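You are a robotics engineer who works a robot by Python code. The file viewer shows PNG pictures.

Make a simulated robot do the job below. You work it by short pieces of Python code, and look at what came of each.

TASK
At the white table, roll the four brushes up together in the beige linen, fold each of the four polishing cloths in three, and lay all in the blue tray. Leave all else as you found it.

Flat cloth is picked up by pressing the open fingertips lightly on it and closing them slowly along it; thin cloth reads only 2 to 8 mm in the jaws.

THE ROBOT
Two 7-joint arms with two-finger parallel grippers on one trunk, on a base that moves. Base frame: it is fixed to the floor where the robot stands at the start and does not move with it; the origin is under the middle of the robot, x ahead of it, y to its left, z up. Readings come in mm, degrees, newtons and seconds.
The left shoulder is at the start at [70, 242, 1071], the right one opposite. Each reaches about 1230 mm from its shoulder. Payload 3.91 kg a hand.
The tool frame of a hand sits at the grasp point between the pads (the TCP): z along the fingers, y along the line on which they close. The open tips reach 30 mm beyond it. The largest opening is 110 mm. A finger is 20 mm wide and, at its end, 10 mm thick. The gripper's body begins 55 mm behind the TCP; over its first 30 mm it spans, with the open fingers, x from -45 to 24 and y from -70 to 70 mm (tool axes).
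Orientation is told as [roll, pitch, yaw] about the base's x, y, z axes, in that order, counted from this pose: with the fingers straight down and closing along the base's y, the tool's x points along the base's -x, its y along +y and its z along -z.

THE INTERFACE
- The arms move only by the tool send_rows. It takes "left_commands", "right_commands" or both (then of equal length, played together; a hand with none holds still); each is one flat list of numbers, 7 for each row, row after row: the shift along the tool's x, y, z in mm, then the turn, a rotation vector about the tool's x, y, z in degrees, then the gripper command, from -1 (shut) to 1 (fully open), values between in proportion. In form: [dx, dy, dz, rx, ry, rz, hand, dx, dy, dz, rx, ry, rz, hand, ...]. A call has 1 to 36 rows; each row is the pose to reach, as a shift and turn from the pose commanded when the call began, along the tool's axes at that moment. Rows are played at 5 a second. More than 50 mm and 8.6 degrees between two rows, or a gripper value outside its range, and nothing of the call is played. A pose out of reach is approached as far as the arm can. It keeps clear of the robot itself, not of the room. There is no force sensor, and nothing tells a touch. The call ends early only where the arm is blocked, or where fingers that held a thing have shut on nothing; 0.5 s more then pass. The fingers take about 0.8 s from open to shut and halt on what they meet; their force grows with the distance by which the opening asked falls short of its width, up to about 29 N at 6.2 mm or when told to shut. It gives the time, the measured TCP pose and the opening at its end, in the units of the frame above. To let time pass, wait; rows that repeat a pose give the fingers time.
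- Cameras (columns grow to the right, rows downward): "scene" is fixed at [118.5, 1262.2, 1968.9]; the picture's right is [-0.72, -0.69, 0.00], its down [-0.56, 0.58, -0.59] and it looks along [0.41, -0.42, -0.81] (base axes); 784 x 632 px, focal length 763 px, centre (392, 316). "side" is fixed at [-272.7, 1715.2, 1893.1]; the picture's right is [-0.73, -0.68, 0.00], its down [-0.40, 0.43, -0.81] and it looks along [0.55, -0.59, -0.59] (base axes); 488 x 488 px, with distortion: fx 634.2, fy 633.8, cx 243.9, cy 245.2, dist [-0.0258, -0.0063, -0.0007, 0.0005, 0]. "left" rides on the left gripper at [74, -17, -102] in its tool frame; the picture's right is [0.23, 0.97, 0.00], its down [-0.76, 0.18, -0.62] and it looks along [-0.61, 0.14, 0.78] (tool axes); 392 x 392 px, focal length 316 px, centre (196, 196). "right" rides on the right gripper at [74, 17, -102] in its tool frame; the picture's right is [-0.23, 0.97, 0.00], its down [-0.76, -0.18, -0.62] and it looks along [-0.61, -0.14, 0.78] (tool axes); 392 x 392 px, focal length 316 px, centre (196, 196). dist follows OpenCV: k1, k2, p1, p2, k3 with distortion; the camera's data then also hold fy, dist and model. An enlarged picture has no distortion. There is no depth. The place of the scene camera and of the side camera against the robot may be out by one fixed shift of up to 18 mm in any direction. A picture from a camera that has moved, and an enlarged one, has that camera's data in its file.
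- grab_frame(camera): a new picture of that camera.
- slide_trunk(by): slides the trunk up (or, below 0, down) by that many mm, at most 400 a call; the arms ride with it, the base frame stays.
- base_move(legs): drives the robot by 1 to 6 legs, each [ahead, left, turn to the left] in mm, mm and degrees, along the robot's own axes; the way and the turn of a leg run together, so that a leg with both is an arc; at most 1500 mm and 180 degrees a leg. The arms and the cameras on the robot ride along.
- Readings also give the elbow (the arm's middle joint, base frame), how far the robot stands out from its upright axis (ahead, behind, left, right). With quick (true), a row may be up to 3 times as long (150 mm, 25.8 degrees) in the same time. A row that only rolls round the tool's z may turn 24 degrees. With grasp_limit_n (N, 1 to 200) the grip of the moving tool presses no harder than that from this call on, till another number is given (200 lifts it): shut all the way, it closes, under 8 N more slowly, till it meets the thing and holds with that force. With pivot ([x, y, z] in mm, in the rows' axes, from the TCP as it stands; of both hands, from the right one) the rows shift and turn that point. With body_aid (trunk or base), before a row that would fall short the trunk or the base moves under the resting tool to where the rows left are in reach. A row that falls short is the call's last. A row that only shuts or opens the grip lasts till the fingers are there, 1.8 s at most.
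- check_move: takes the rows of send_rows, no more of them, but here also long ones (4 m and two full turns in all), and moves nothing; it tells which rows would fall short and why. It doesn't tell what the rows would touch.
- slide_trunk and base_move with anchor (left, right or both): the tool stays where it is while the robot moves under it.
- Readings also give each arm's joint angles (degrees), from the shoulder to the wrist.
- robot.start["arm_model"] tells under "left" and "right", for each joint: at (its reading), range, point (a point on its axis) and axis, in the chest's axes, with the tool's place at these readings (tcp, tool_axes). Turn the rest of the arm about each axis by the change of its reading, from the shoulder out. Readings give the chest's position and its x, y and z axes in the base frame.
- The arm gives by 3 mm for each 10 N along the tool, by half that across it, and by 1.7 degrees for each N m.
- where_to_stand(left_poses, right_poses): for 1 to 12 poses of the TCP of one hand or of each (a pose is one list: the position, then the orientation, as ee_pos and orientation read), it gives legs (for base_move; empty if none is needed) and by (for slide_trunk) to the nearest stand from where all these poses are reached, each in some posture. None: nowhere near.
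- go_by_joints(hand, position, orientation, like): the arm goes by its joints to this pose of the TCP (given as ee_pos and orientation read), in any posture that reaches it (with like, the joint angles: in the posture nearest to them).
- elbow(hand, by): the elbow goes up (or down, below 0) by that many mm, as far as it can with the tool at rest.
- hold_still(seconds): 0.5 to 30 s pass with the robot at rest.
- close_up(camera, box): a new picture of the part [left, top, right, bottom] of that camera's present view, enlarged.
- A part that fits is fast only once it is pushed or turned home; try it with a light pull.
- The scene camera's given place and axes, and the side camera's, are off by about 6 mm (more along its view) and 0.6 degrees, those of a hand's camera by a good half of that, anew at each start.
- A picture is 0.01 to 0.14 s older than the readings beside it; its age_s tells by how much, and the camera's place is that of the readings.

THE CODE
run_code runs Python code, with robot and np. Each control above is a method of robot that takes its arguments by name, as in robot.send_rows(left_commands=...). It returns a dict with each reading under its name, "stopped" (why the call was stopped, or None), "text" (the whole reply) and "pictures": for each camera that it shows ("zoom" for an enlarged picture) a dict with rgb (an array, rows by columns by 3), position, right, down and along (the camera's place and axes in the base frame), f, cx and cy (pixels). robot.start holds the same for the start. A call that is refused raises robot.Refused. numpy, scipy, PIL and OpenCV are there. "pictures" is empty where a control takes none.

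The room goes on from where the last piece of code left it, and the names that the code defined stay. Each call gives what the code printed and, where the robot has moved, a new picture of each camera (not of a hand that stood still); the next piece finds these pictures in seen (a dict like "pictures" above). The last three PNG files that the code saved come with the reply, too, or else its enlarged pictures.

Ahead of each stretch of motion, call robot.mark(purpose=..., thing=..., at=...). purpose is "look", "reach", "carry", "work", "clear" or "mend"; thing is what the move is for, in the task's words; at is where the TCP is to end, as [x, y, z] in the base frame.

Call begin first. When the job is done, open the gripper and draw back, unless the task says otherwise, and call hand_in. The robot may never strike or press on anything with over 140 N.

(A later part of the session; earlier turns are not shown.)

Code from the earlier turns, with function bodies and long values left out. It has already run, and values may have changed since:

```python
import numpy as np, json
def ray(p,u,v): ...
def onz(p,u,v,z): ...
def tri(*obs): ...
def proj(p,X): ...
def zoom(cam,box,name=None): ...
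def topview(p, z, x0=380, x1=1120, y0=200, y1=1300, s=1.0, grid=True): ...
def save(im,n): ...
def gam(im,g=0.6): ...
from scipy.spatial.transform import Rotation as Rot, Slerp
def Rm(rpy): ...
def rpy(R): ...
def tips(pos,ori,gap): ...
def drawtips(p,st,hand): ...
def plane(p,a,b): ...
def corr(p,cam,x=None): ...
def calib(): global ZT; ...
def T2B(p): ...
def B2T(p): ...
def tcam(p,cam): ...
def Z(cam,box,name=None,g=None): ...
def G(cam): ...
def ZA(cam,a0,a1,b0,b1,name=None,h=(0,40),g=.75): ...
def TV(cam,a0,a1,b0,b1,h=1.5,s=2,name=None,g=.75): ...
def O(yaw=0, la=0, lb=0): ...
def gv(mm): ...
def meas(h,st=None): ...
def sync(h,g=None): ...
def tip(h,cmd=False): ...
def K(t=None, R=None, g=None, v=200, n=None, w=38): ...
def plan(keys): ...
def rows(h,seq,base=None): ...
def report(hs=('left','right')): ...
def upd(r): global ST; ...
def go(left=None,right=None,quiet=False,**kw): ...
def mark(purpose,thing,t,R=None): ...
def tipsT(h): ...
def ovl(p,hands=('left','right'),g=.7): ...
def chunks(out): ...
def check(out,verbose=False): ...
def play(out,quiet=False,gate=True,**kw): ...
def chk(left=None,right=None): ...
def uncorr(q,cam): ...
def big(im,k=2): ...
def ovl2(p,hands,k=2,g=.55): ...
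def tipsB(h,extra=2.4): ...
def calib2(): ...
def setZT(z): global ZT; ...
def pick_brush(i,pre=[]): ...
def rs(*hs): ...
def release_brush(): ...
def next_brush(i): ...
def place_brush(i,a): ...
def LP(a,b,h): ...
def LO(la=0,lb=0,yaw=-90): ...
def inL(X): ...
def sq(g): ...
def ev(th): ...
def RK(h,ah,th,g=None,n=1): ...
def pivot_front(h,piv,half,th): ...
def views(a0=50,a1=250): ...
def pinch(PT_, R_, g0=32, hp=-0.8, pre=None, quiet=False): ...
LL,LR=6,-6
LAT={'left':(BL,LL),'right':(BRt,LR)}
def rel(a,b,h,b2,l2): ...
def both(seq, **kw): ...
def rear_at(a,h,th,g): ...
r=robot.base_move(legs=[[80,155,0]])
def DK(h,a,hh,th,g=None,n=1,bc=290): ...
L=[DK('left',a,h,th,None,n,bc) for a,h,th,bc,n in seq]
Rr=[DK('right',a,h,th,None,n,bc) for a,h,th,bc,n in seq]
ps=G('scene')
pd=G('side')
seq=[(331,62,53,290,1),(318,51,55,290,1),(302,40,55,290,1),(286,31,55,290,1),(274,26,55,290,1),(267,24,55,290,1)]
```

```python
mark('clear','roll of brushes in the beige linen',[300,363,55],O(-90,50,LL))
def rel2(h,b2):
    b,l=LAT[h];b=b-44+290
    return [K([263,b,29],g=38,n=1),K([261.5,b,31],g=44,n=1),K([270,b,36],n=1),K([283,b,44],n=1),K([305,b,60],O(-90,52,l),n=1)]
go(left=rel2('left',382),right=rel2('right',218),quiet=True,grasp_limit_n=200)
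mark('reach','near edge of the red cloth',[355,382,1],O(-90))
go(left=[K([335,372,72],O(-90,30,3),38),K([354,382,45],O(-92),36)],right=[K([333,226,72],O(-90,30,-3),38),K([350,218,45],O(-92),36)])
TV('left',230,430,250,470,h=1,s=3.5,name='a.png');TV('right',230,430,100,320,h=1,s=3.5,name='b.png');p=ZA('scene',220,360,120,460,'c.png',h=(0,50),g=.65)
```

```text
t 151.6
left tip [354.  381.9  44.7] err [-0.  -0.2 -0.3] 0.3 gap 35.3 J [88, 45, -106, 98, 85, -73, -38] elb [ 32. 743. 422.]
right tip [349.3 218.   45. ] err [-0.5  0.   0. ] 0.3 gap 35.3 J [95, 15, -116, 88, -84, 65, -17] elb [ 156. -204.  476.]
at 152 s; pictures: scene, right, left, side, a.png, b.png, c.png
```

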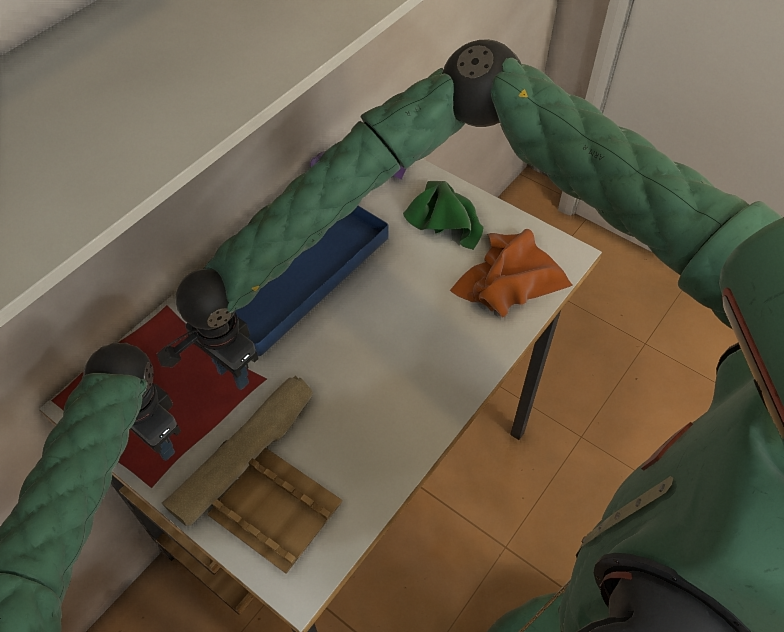

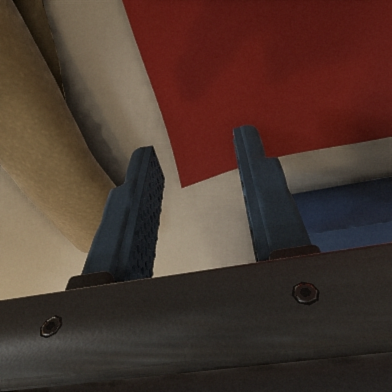

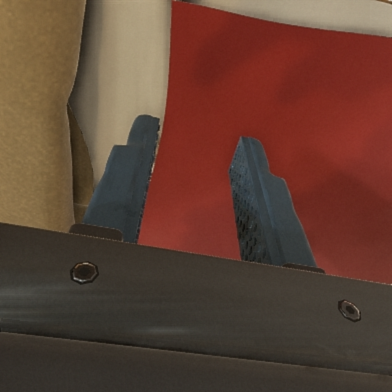

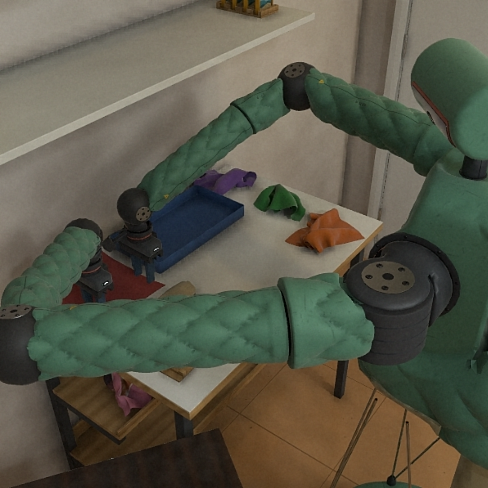

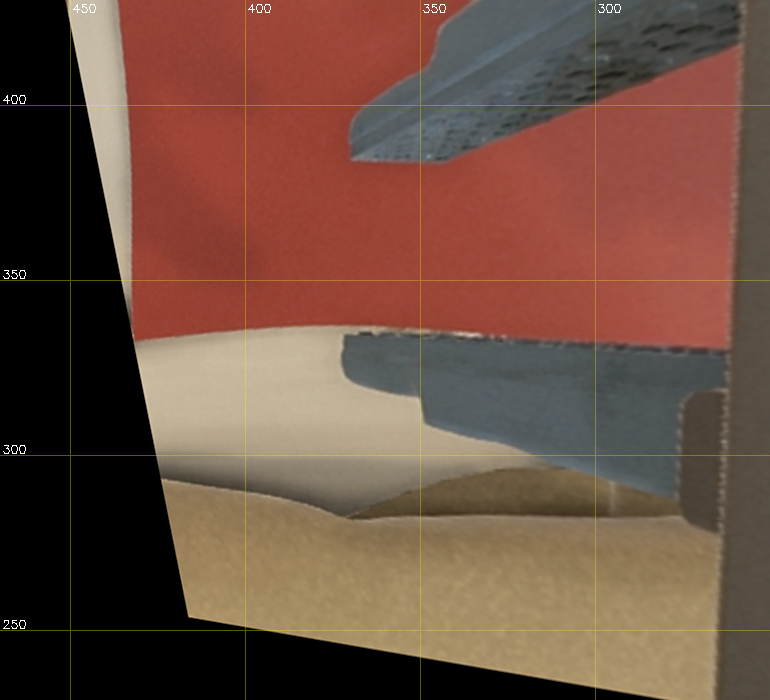

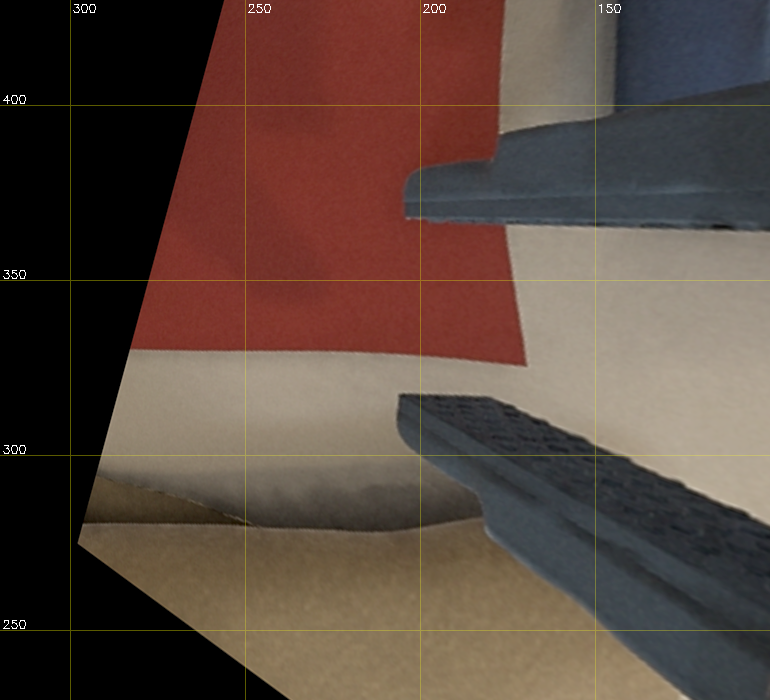

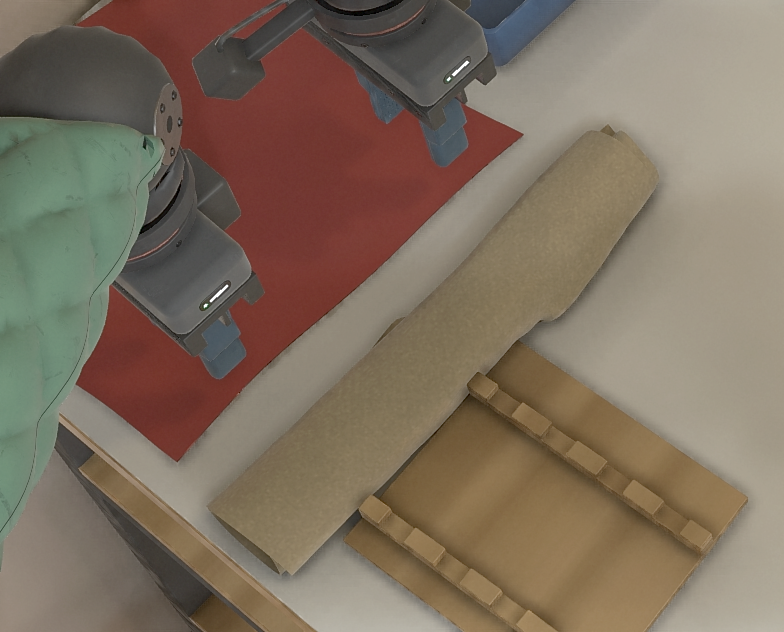

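```python
def pinch_keys(edge,din,R,g0=36,inset=6,hp=-0.5,keep=1.0,gend=0.6,n=5,pre=True):
    # edge: point on the cloth's edge; din: unit direction into the cloth; keep=1: outer finger stays, 0: both move, -1: inner stays
    edge=np.array(edge,float);din=np.array(din,float);din=din/np.linalg.norm(din)
    c0=edge+din*(inset+g0/2)
    ks=[K([*c0,13],R,g=g0,v=130),K([*c0,4],n=1),K([*c0,hp],n=1),K(n=1)] if pre else []
    for g in np.linspace(g0,5,n+1)[1:]: ks.append(K([*(c0-din*keep*(g0-g)/2),hp],g=g,n=1))
    c1=c0-din*keep*(g0-2)/2
    ks+=[K([*c1,hp],g=gend,n=1),K(n=2)]
    return ks
def dirv(deg): return np.array([np.cos(np.radians(deg)),np.sin(np.radians(deg))])
rs()
go(left=pinch_keys([337,382],dirv(-2),O(-92)),right=pinch_keys([329.5,218],dirv(-2),O(-92)))
Z('left',[80,40,300,260],'a.png',.6);Z('right',[90,50,310,270],'b.png',.6);p=ZA('scene',280,600,150,450,'c.png',g=.65)
```

```text
t 154.3
left tip [345.4 381.2   1. ] err [ 1.4 -0.5  1.5] 0.2 gap 3.4 J [85, 45, -106, 98, 83, -70, -37] elb [ 31. 740. 398.]
right tip [338.7 217.4   1.2] err [ 2.1 -0.3  1.7] 0.2 gap 4.2 J [93, 14, -118, 88, -87, 63, -15] elb [ 158. -198.  456.]
at 154 s; pictures: scene, right, left, side, a.png, b.png, c.png
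```

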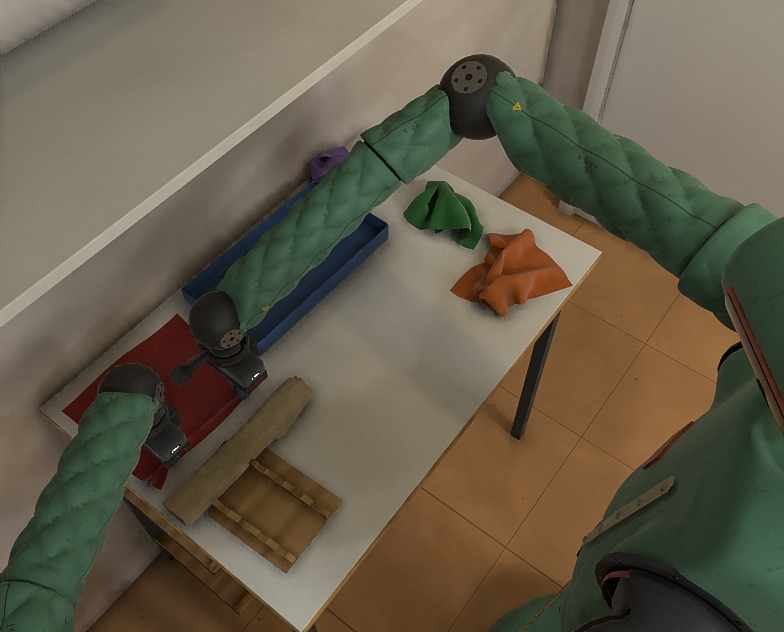

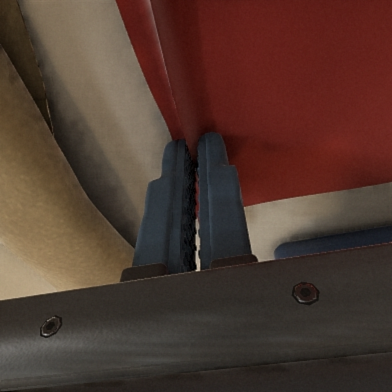

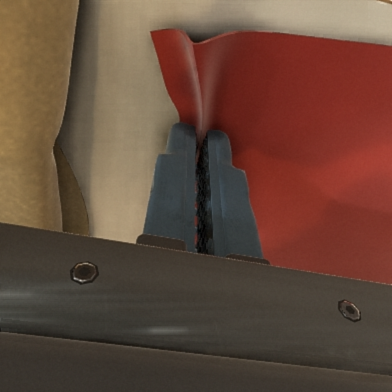

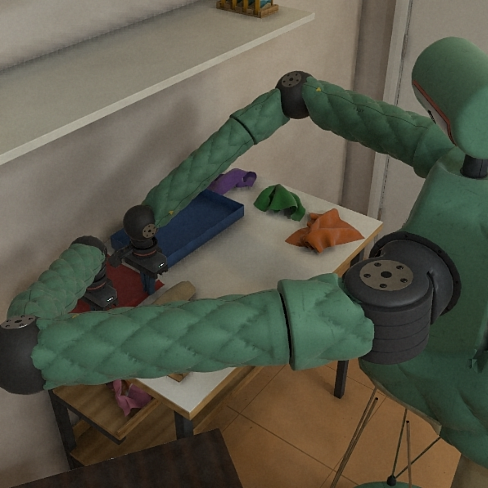

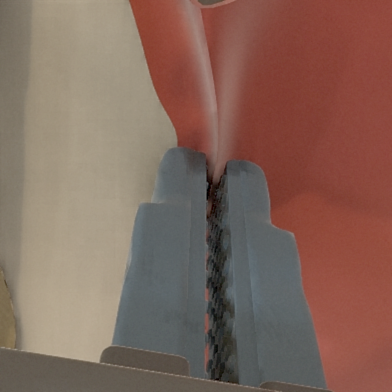

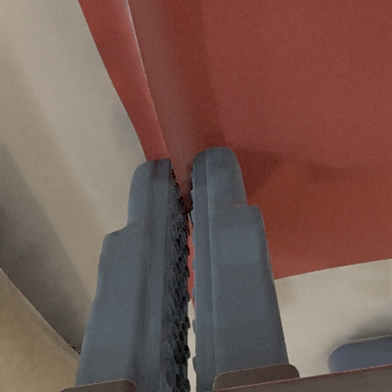

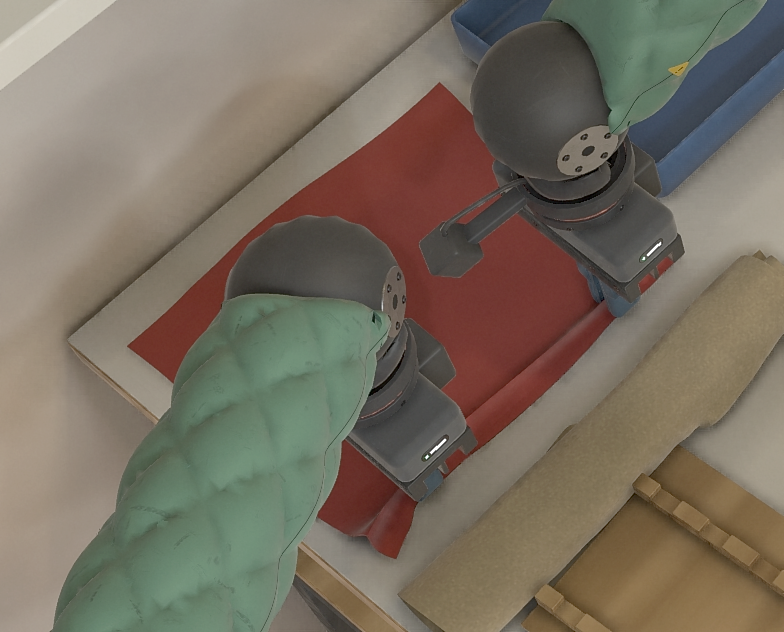

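```python
print([onz(p,*uv,1).round(1) for uv in[(440,82),(128,346),(290,197)]])
mark('work','red cloth, first third',[391,380,12],O(-92,40))
def two(seq,bl,br,dl=0,dr=0,yaw=-92,**kw):
    # seq rows: (a,h,lean,gap,rows)
    return go(left=[K([a+dl,bl,h],O(yaw,th),g=g,n=n) for a,h,th,g,n in seq],right=[K([a+dr,br,h],O(yaw,th),g=g,n=n) for a,h,th,g,n in seq],**kw)
two([(340,8,0,None,1),(333,22,4,None,1),(327,38,10,None,1),(330,48,16,None,1)],381,217.5,3,-3)
p=ZA('scene',280,600,150,450,'c.png',g=.65)
save(big(gam(G('left')['rgb'],.6)),'a.png');save(big(gam(G('right')['rgb'],.6)),'b.png')
```

```text
[array([553.9, 165.9,   1. ]), array([559. , 427.6,   1. ]), array([563.7, 291.2,   1. ])]
t 155.7
left tip [332.6 380.1  47.6] err [-0.4 -0.9 -0.4] 0.2 gap 2.2 J [87, 42, -105, 92, 99, -83, -44] elb [ 48. 722. 416.]
right tip [326.5 217.5  48. ] err [-0.5  0.  -0. ] 0.1 gap 2.2 J [92, 14, -112, 82, -70, 75, -26] elb [ 158. -199.  450.]
at 156 s; pictures: scene, right, left, side, c.png, a.png, b.png
```

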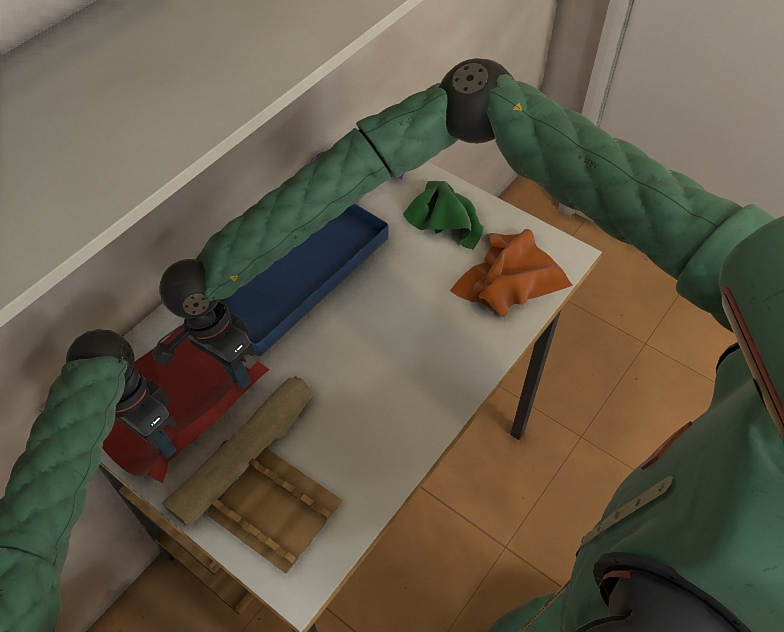

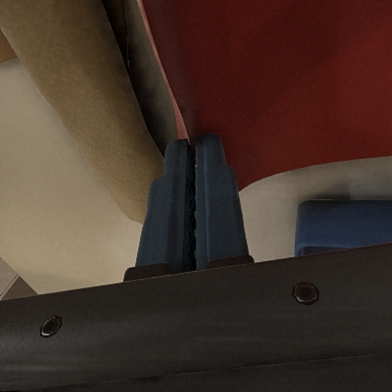

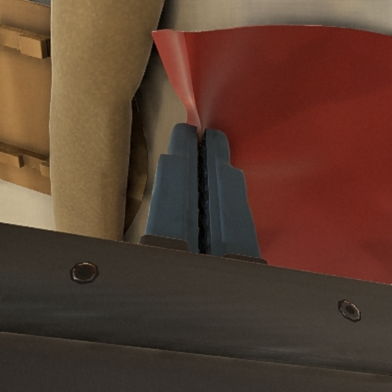

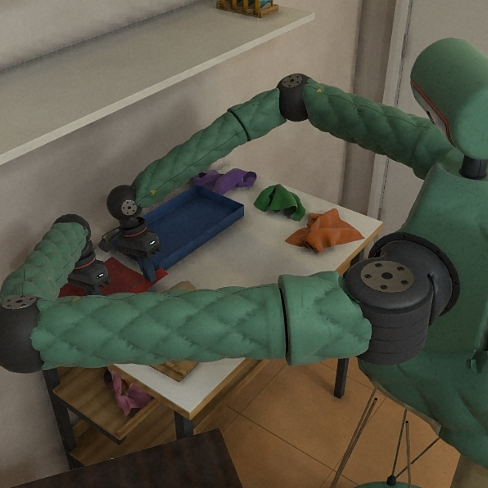

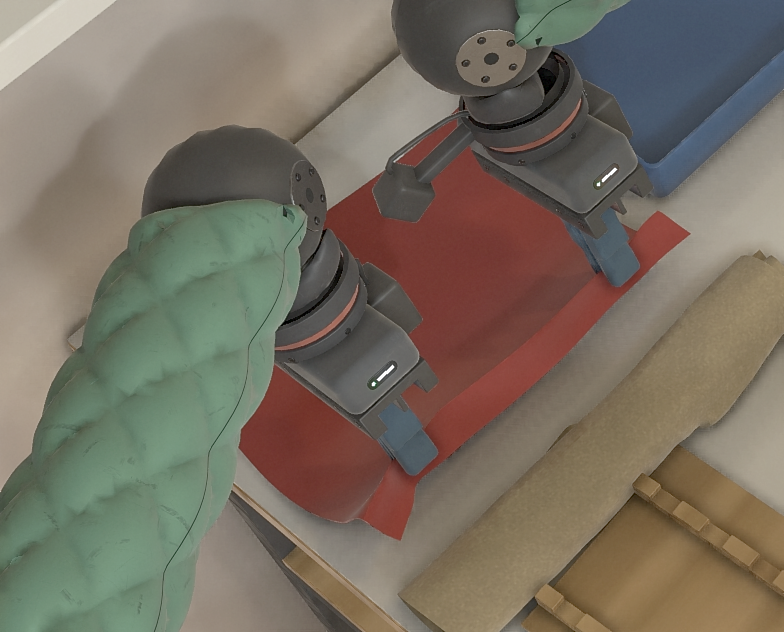

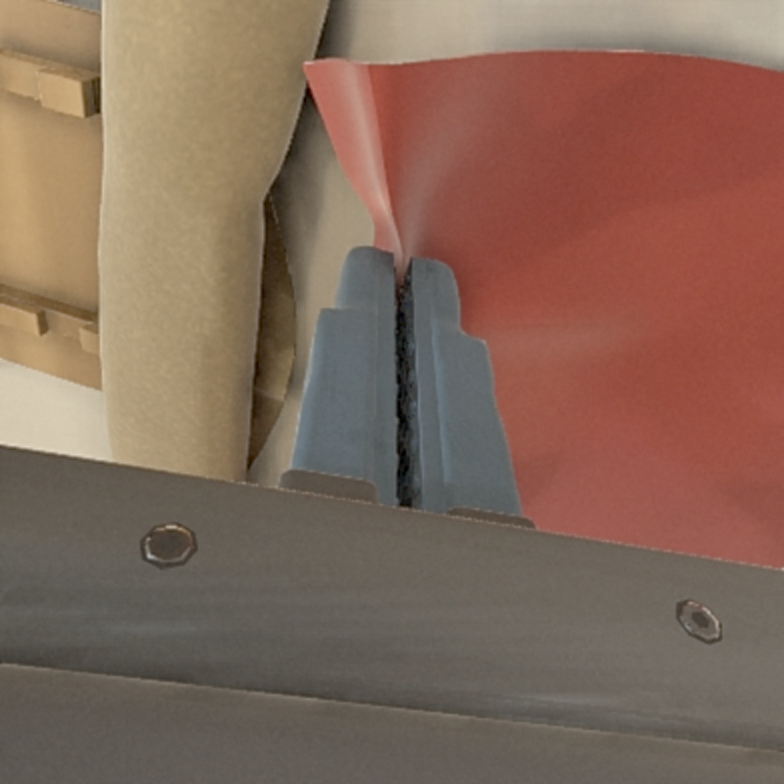

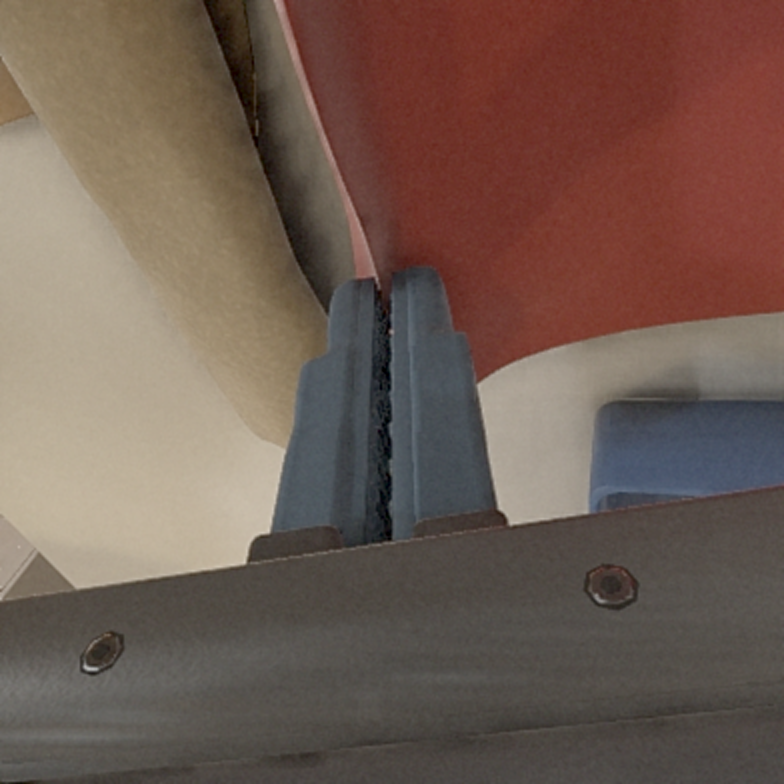

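```python
X=onz(p,335,208,1);X2=onz(p,457,108,1);print(X,X2)
far=X[0]-5   # mean of the wavy far edge at the cloth's middle
print(far)
ap=far-139
two([(ap-48,52,23,None,1),(ap-33,50,30,None,1),(ap-18,41,36,None,1),(ap-7,28,40,None,1),(ap-2,18,42,None,1),(ap,12,42,None,1)],380,216,2.5,-2.5)
p=ZA('scene',280,600,150,450,'a.png',g=.65)
mark('clear','red cloth, first third',[ap+25,380,42],O(-92,40))
two([(ap-2,14.5,42,10,1),(ap-3,16,42,14,1),(ap+6,24,42,14,1),(ap+18,37,40,18,1),(ap+40,55,32,26,1),(ap+75,62,20,36,2),(far-24,45,0,36,3)],380,216,2.5,-2.5)
p=ZA('scene',280,600,150,450,'b.png',g=.65)
TV('scene',300,600,130,460,h=3,s=2.4,name='c.png')
```

```text
[533.43555826 279.00936639   1.        ] [528.5807891  174.04315625   1.        ]
528.4355582580206
t 157.9
left tip [391.3 379.6  12.2] err [-0.5 -0.3  0.1] 0.4 gap 2.2 J [81, 27, -105, 60, 115, -105, -60] elb [114. 602. 360.]
right tip [387.1 216.   11.7] err [ 0.2  0.1 -0.3] 0.4 gap 2.2 J [82, 3, -109, 47, -55, 101, -46] elb [159. -89. 354.]
t 160.4
left tip [507.  379.5  44.7] err [ 0.2 -0.4 -0.3] 0.4 gap 36.1 J [88, 33, -105, 72, 93, -74, -53] elb [ 98. 649. 414.]
right tip [502.8 216.4  45.5] err [0.8 0.6 0.5] 0.3 gap 36.4 J [92, 7, -115, 61, -76, 69, -36] elb [ 166. -129.  446.]
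at 160 s; pictures: scene, right, left, side, a.png, b.png, c.png
```

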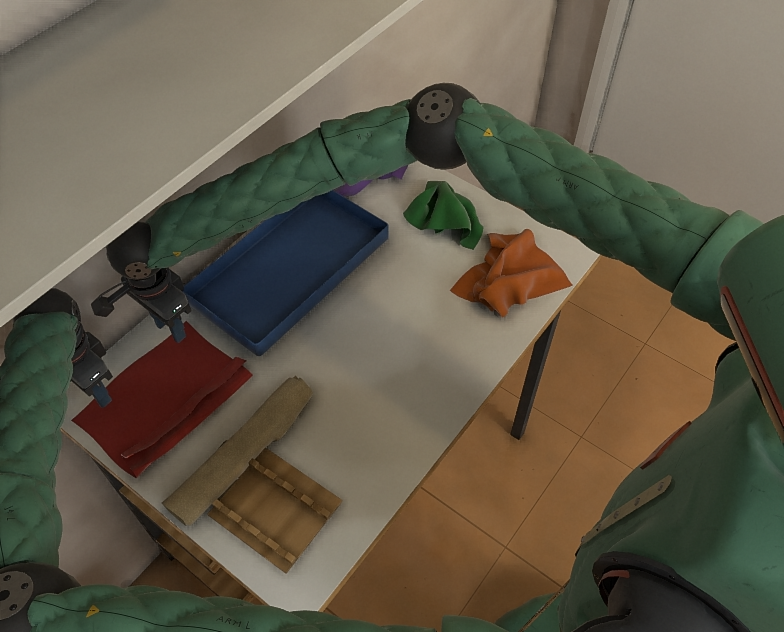

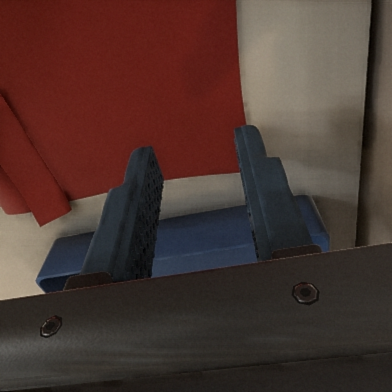

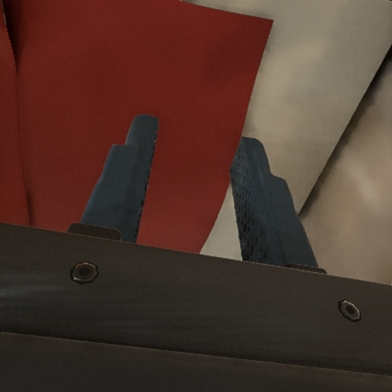

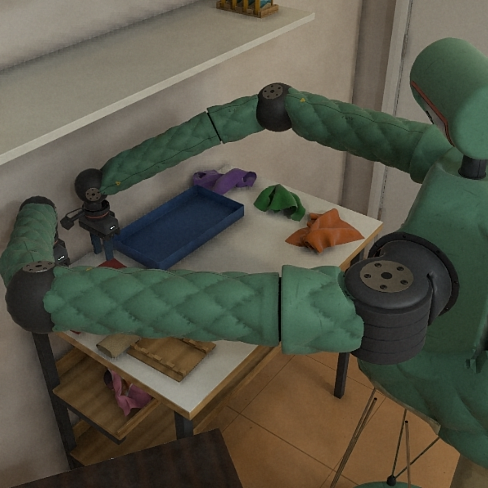

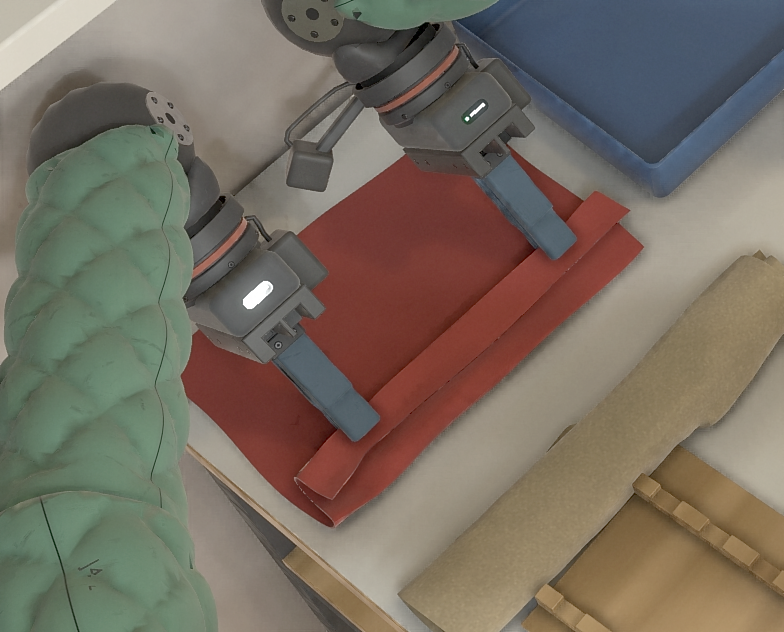

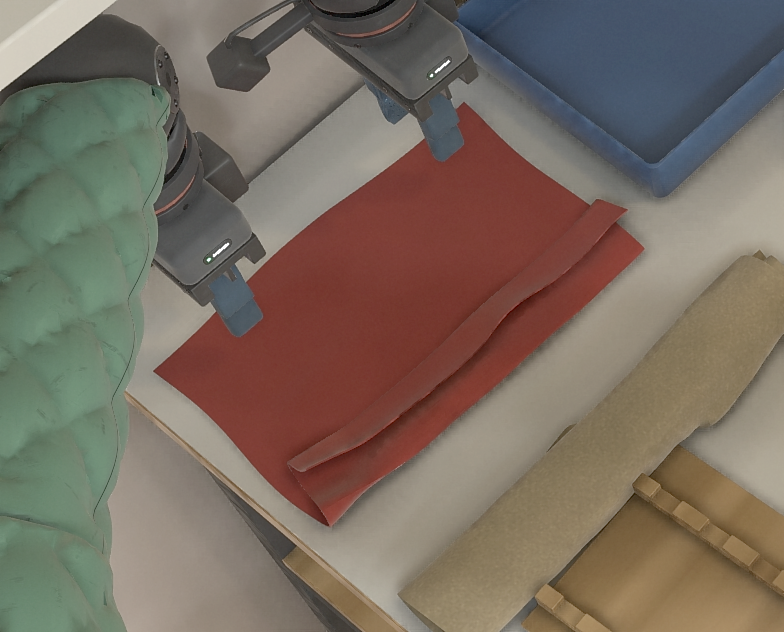

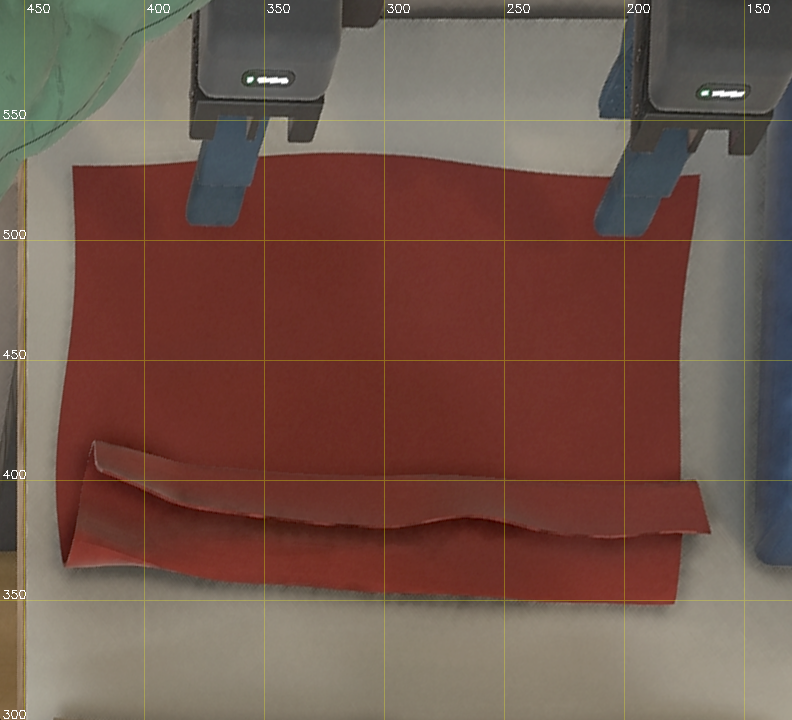

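```python
def stroke_keys(pin,din,yaw,g1=76,hp=1.0,lean=2.5,n=6,lb=0):
    # pin: where the pinning finger's pad stands; din: direction in which the other finger strokes
    pin=np.array(pin,float);din=np.array(din,float)/np.linalg.norm(din)
    ax=np.r_[-din[1],din[0],0];R=Rot.from_rotvec(-np.radians(lean)*ax).as_matrix()@O(yaw)
    f=np.r_[din*np.cos(np.radians(lean)),np.sin(np.radians(lean))]
    c=lambda g,h:np.r_[pin,h+10*f[2]]+f*g/2
    ks=[K(c(0,16),R,g=0,v=150),K(c(0,6),n=1),K(c(0,hp),n=1),K(n=1)]
    for g in np.linspace(0,g1,n+1)[1:]: ks.append(K(c(g,hp),g=g,n=1))
    ks+=[K(c(g1,hp+.5),n=1),K(c(g1,12),n=1)]
    return ks
rs()
mark('mend','red cloth, hem of the first third',[368,380,1],O(-92))
go(left=[K([385,380,40],g=4,v=220)]+stroke_keys([367,380],dirv(-2),-92,74),right=[K([376,216,40],g=4)]+stroke_keys([357,216],dirv(-2),-92,76))
p=ZA('scene',280,600,150,450,'c.png',g=.65)
save(big(gam(G('left')['rgb'],.6)),'a.png');save(big(gam(G('right')['rgb'],.6)),'b.png')
```

```text
t 164.1
left tip [403.6 379.7  14.1] err [-0.5  1.   0.1] 0.4 gap 74.2 J [87, 41, -108, 91, 84, -68, -41] elb [ 53. 716. 412.]
right tip [393.9 213.4  13.8] err [-1.  -1.2 -0.3] 0.1 gap 75.9 J [95, 12, -120, 82, -83, 61, -20] elb [ 160. -180.  472.]
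at 165 s; pictures: scene, right, left, side, c.png, a.png, b.png
```

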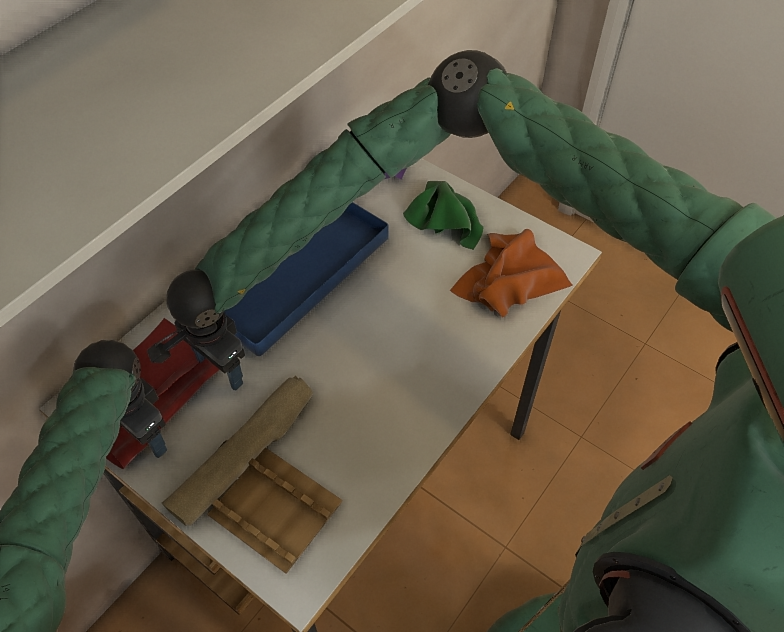

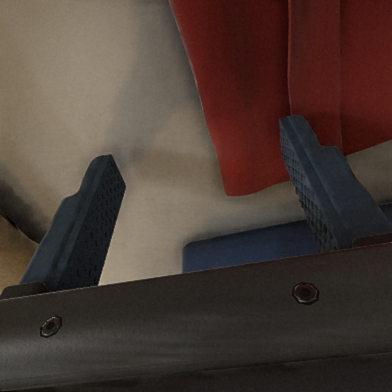

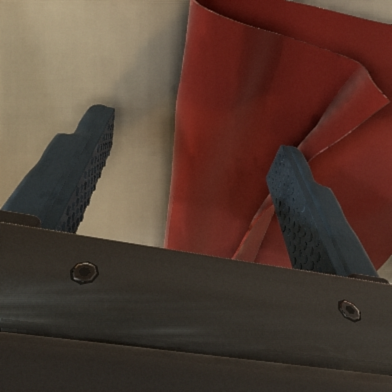

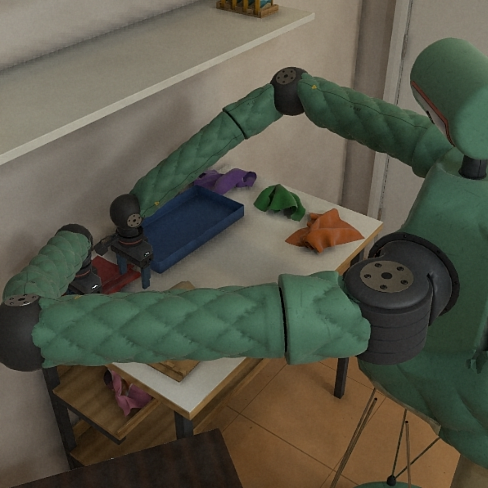

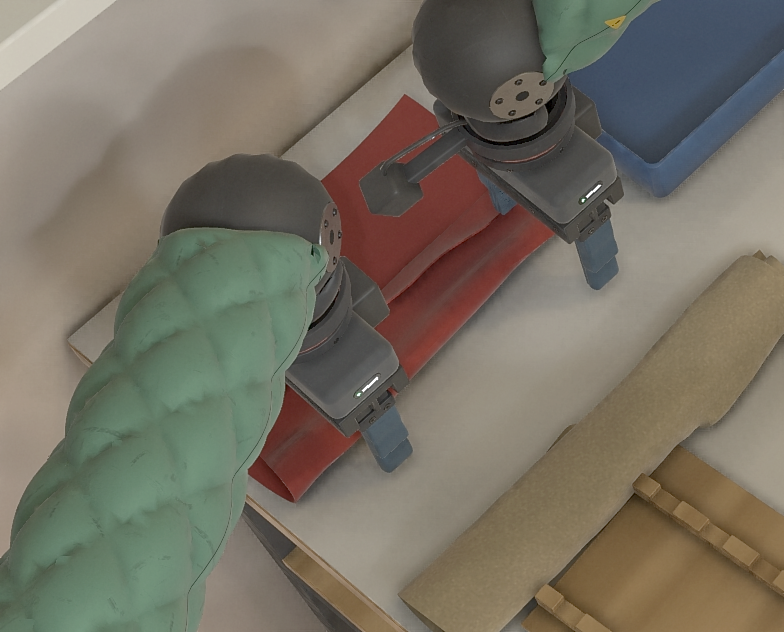

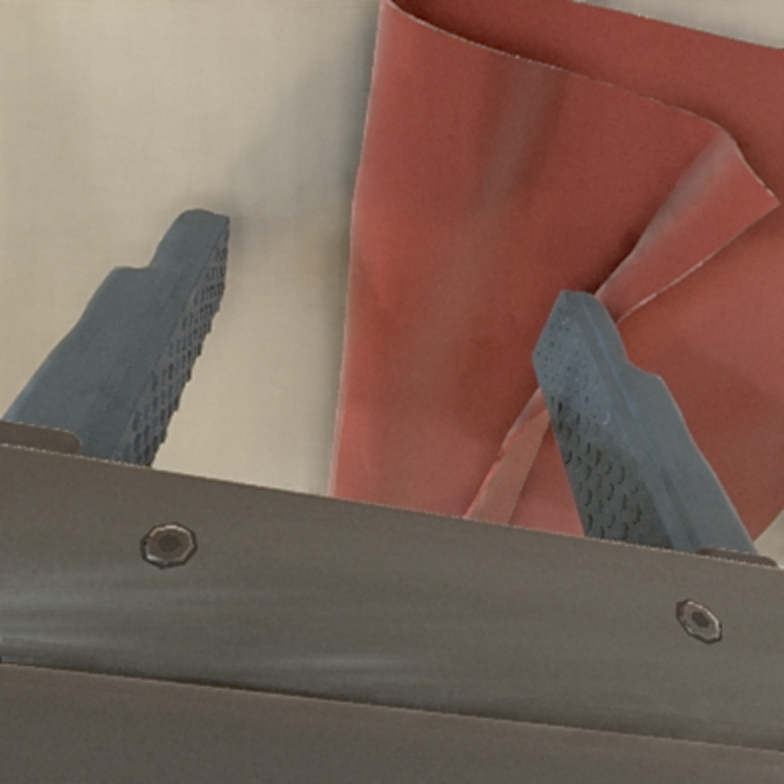

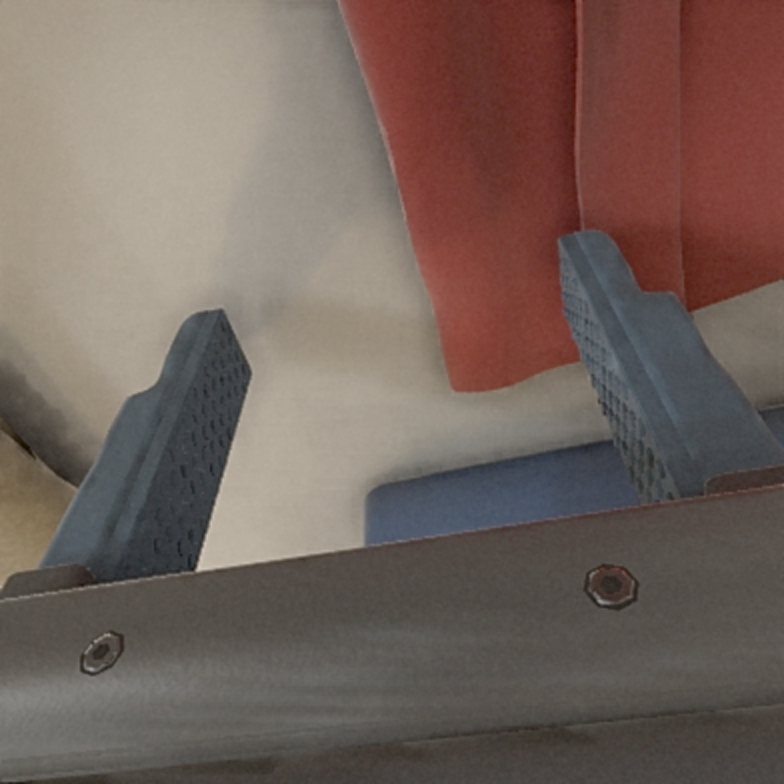

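```python
pL=G('left');pR=G('right')
print('far',[onz(p,*uv,1).round(1).tolist() for uv in[(405,95),(324,174)]])
print('rear',[onz(p,*uv,3).round(1).tolist() for uv in[(296,501),(420,378),(552,238)]])
print('R: fold',[onz(pR,*uv,4).round(1).tolist() for uv in[(169,0),(226,193)]],'hem edge',[onz(pR,*uv,10).round(1).tolist() for uv in[(288,0),(290,112)]],'apex',[onz(pR,*uv,6).round(1).tolist() for uv in[(340,0),(342,150)]],'side',onz(pR,390,141,1).round(1))
print('L: fold',[onz(pL,*uv,4).round(1).tolist() for uv in[(192,2),(165,245)]],'corner',onz(pL,389,102,5).round(1),'apex',[onz(pL,*uv,5).round(1).tolist() for uv in[(310,160),(255,260)]],'side',onz(pL,390,24,1).round(1))
TV('scene',330,610,130,460,h=2,s=2.4,name='c.png')
```

```text
far [[564.9, 188.0, 1.0], [559.7, 265.3, 1.0]]
rear [[392.7, 434.2, 3.0], [394.8, 332.2, 3.0], [402.0, 209.6, 3.0]]
R: fold [[400.6, 276.0, 4.0], [402.7, 180.1, 4.0]] hem edge [[442.6, 265.2, 10.0], [439.9, 221.5, 10.0]] apex [[462.7, 259.3, 6.0], [464.8, 191.5, 6.0]] side [491.1 186.4   1. ]
L: fold [[392.0, 434.8, 4.0], [399.9, 300.1, 4.0]] corner [489.2 412.9   5. ] apex [[465.7, 376.8, 5.0], [462.1, 294.8, 5.0]] side [473.3 442.1   1. ]
at 165 s; pictures: c.png
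```

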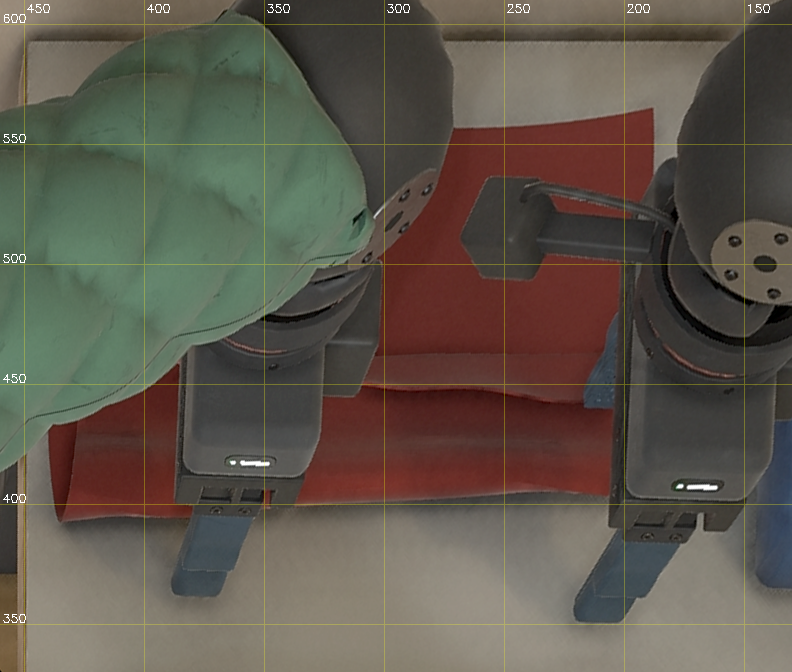

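```python
rs()
mark('mend','red cloth, fold line of the far third',[467,385,1],O(-85))
kl=stroke_keys([488,387],dirv(185),-85,60,hp=-.6,lean=4.5,n=5);kr=stroke_keys([501,230],dirv(185),-85,54,hp=-.6,lean=4.5,n=5)
go(left=[K([420,381,32],g=55,n=1),K([455,384,40],g=25,n=1),K([482,387,32],O(-85,4),g=4,n=2)]+kl[:-1],right=[K([412,216,32],g=55),K([455,223,40],g=25),K([495,230,32],O(-85,4),g=4)]+kr[:-1])
p=ZA('scene',330,600,150,450,'c.png',g=.65)
save(big(gam(G('left')['rgb'],.6)),'a.png');save(big(gam(G('right')['rgb'],.6)),'b.png')
```

```text
t 168.3
left tip [458.8 383.8   3.6] err [ 0.5 -0.6  0.6] 0.3 gap 59.6 J [86, 35, -106, 76, 94, -73, -44] elb [ 86. 667. 400.]
right tip [475.5 228.4   3.7] err [1.1 0.5 0.9] 0.5 gap 53.8 J [89, 6, -116, 60, -74, 69, -44] elb [ 166. -118.  420.]
at 168 s; pictures: scene, right, left, side, c.png, a.png, b.png
```

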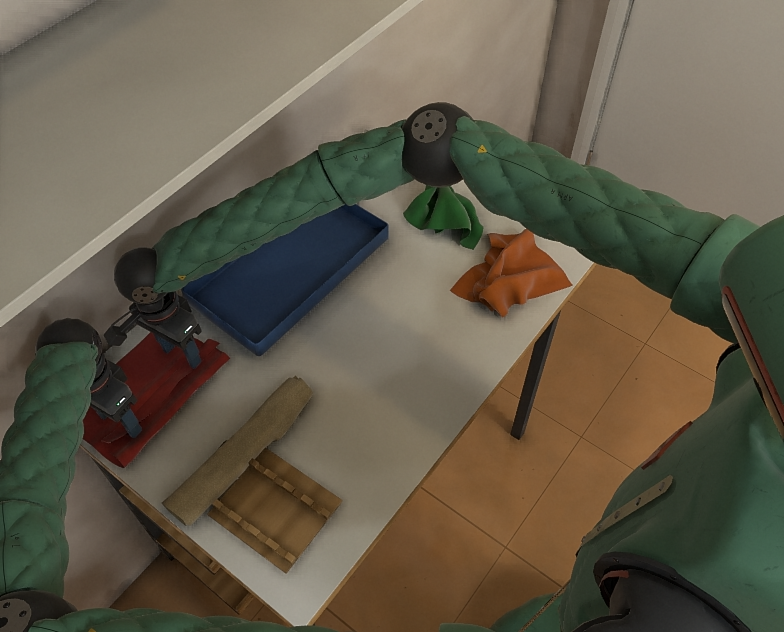

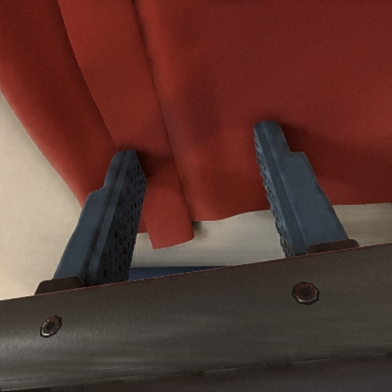

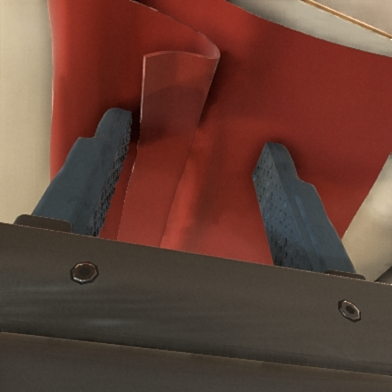

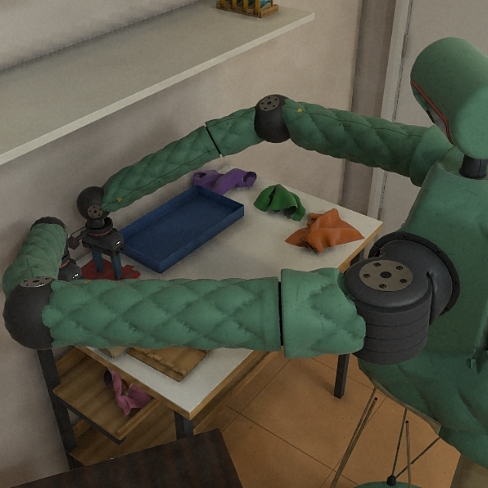

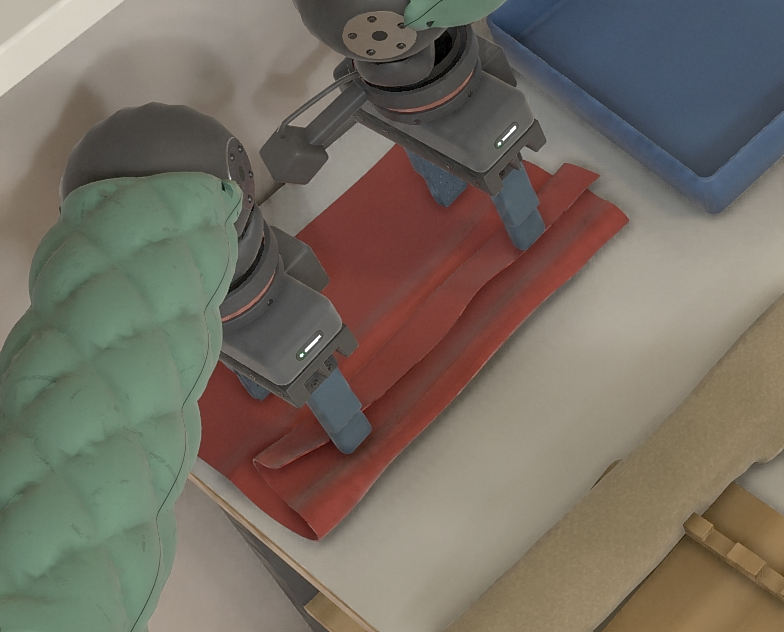

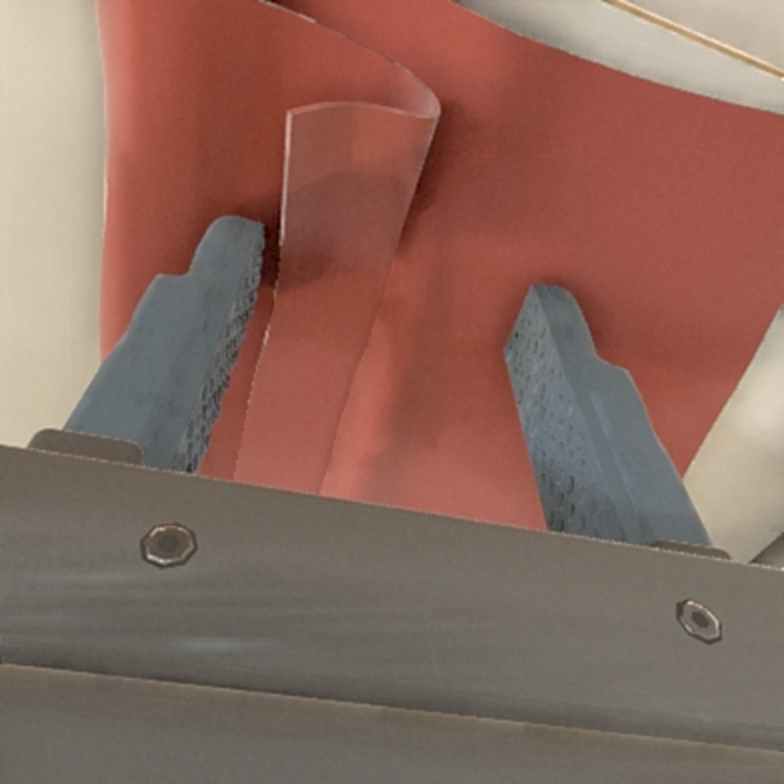

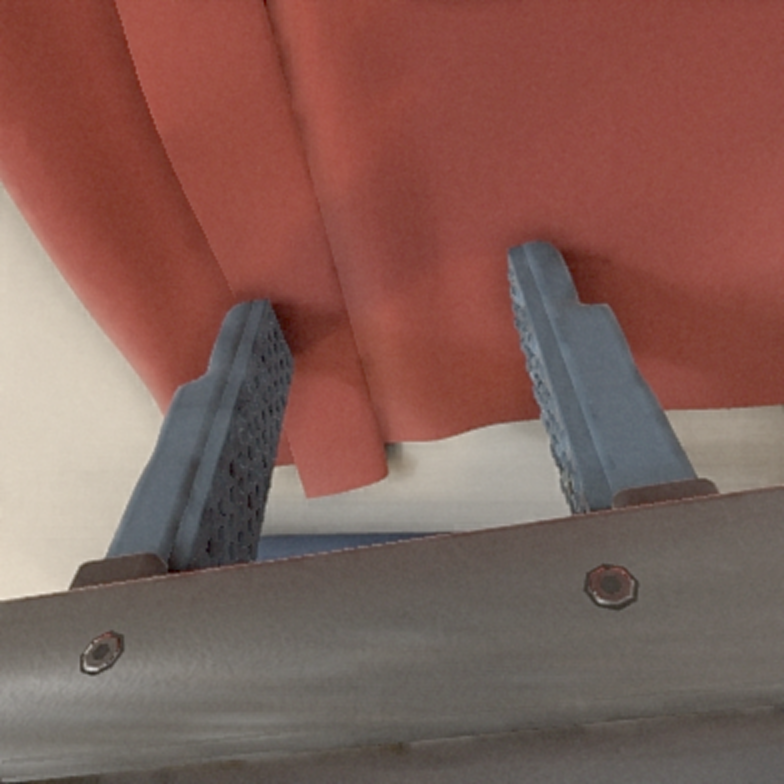

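```python
pL=G('left');pR=G('right')
print('L apex',[onz(pL,*uv,5).round(1).tolist() for uv in[(219,55),(195,135),(175,195),(161,245)]],'far',[onz(pL,*uv,1).round(1).tolist() for uv in[(391,157),(343,238)]])
print('R apex',[onz(pR,*uv,5).round(1).tolist() for uv in[(134,5),(165,120),(180,180),(193,230)]])
rs()
def pinch2(pn,din,R,g0,hp=-0.5,gend=0.6,n=5,keep=1.0,rise=12):
    return pinch_keys(pn,din,R,g0,0,hp,keep,gend,n)
kl=pinch2([455,384],dirv(5),O(-85,1.5),33,hp=0.);kr=pinch2([464,227],dirv(5),O(-85,1.5),38,hp=0.)
mark('reach','red cloth, fold line of the far third',[457,384,1],O(-85))
go(left=[K([460,384,14],n=1),K([470,385,15],g=36,n=1)]+kl,right=[K([476,228,14]),K([482,229,15],g=40)]+kr)
p=ZA('scene',330,600,150,450,'c.png',g=.65)
save(big(gam(G('left')['rgb'],.6)),'a.png');save(big(gam(G('right')['rgb'],.6)),'b.png')
```

```text
L apex [[454.1, 425.0, 5.0], [456.2, 389.8, 5.0], [457.4, 353.7, 5.0], [460.2, 314.5, 5.0]] far [[545.2, 409.5, 1.0], [555.9, 356.8, 1.0]]
R apex [[462.2, 292.2, 5.0], [464.3, 248.1, 5.0], [465.3, 215.4, 5.0], [466.6, 180.0, 5.0]]
t 171.3
left tip [457.6 383.7   2.3] err [ 1.6 -0.3  2.3] 0.2 gap 2.0 J [85, 36, -106, 78, 91, -71, -42] elb [ 81. 673. 400.]
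right tip [465.3 227.5   1.9] err [0.5 0.4 1.9] 0.3 gap 2.2 J [90, 7, -116, 64, -77, 67, -41] elb [ 166. -129.  428.]
at 171 s; pictures: scene, right, left, side, c.png, a.png, b.png
```

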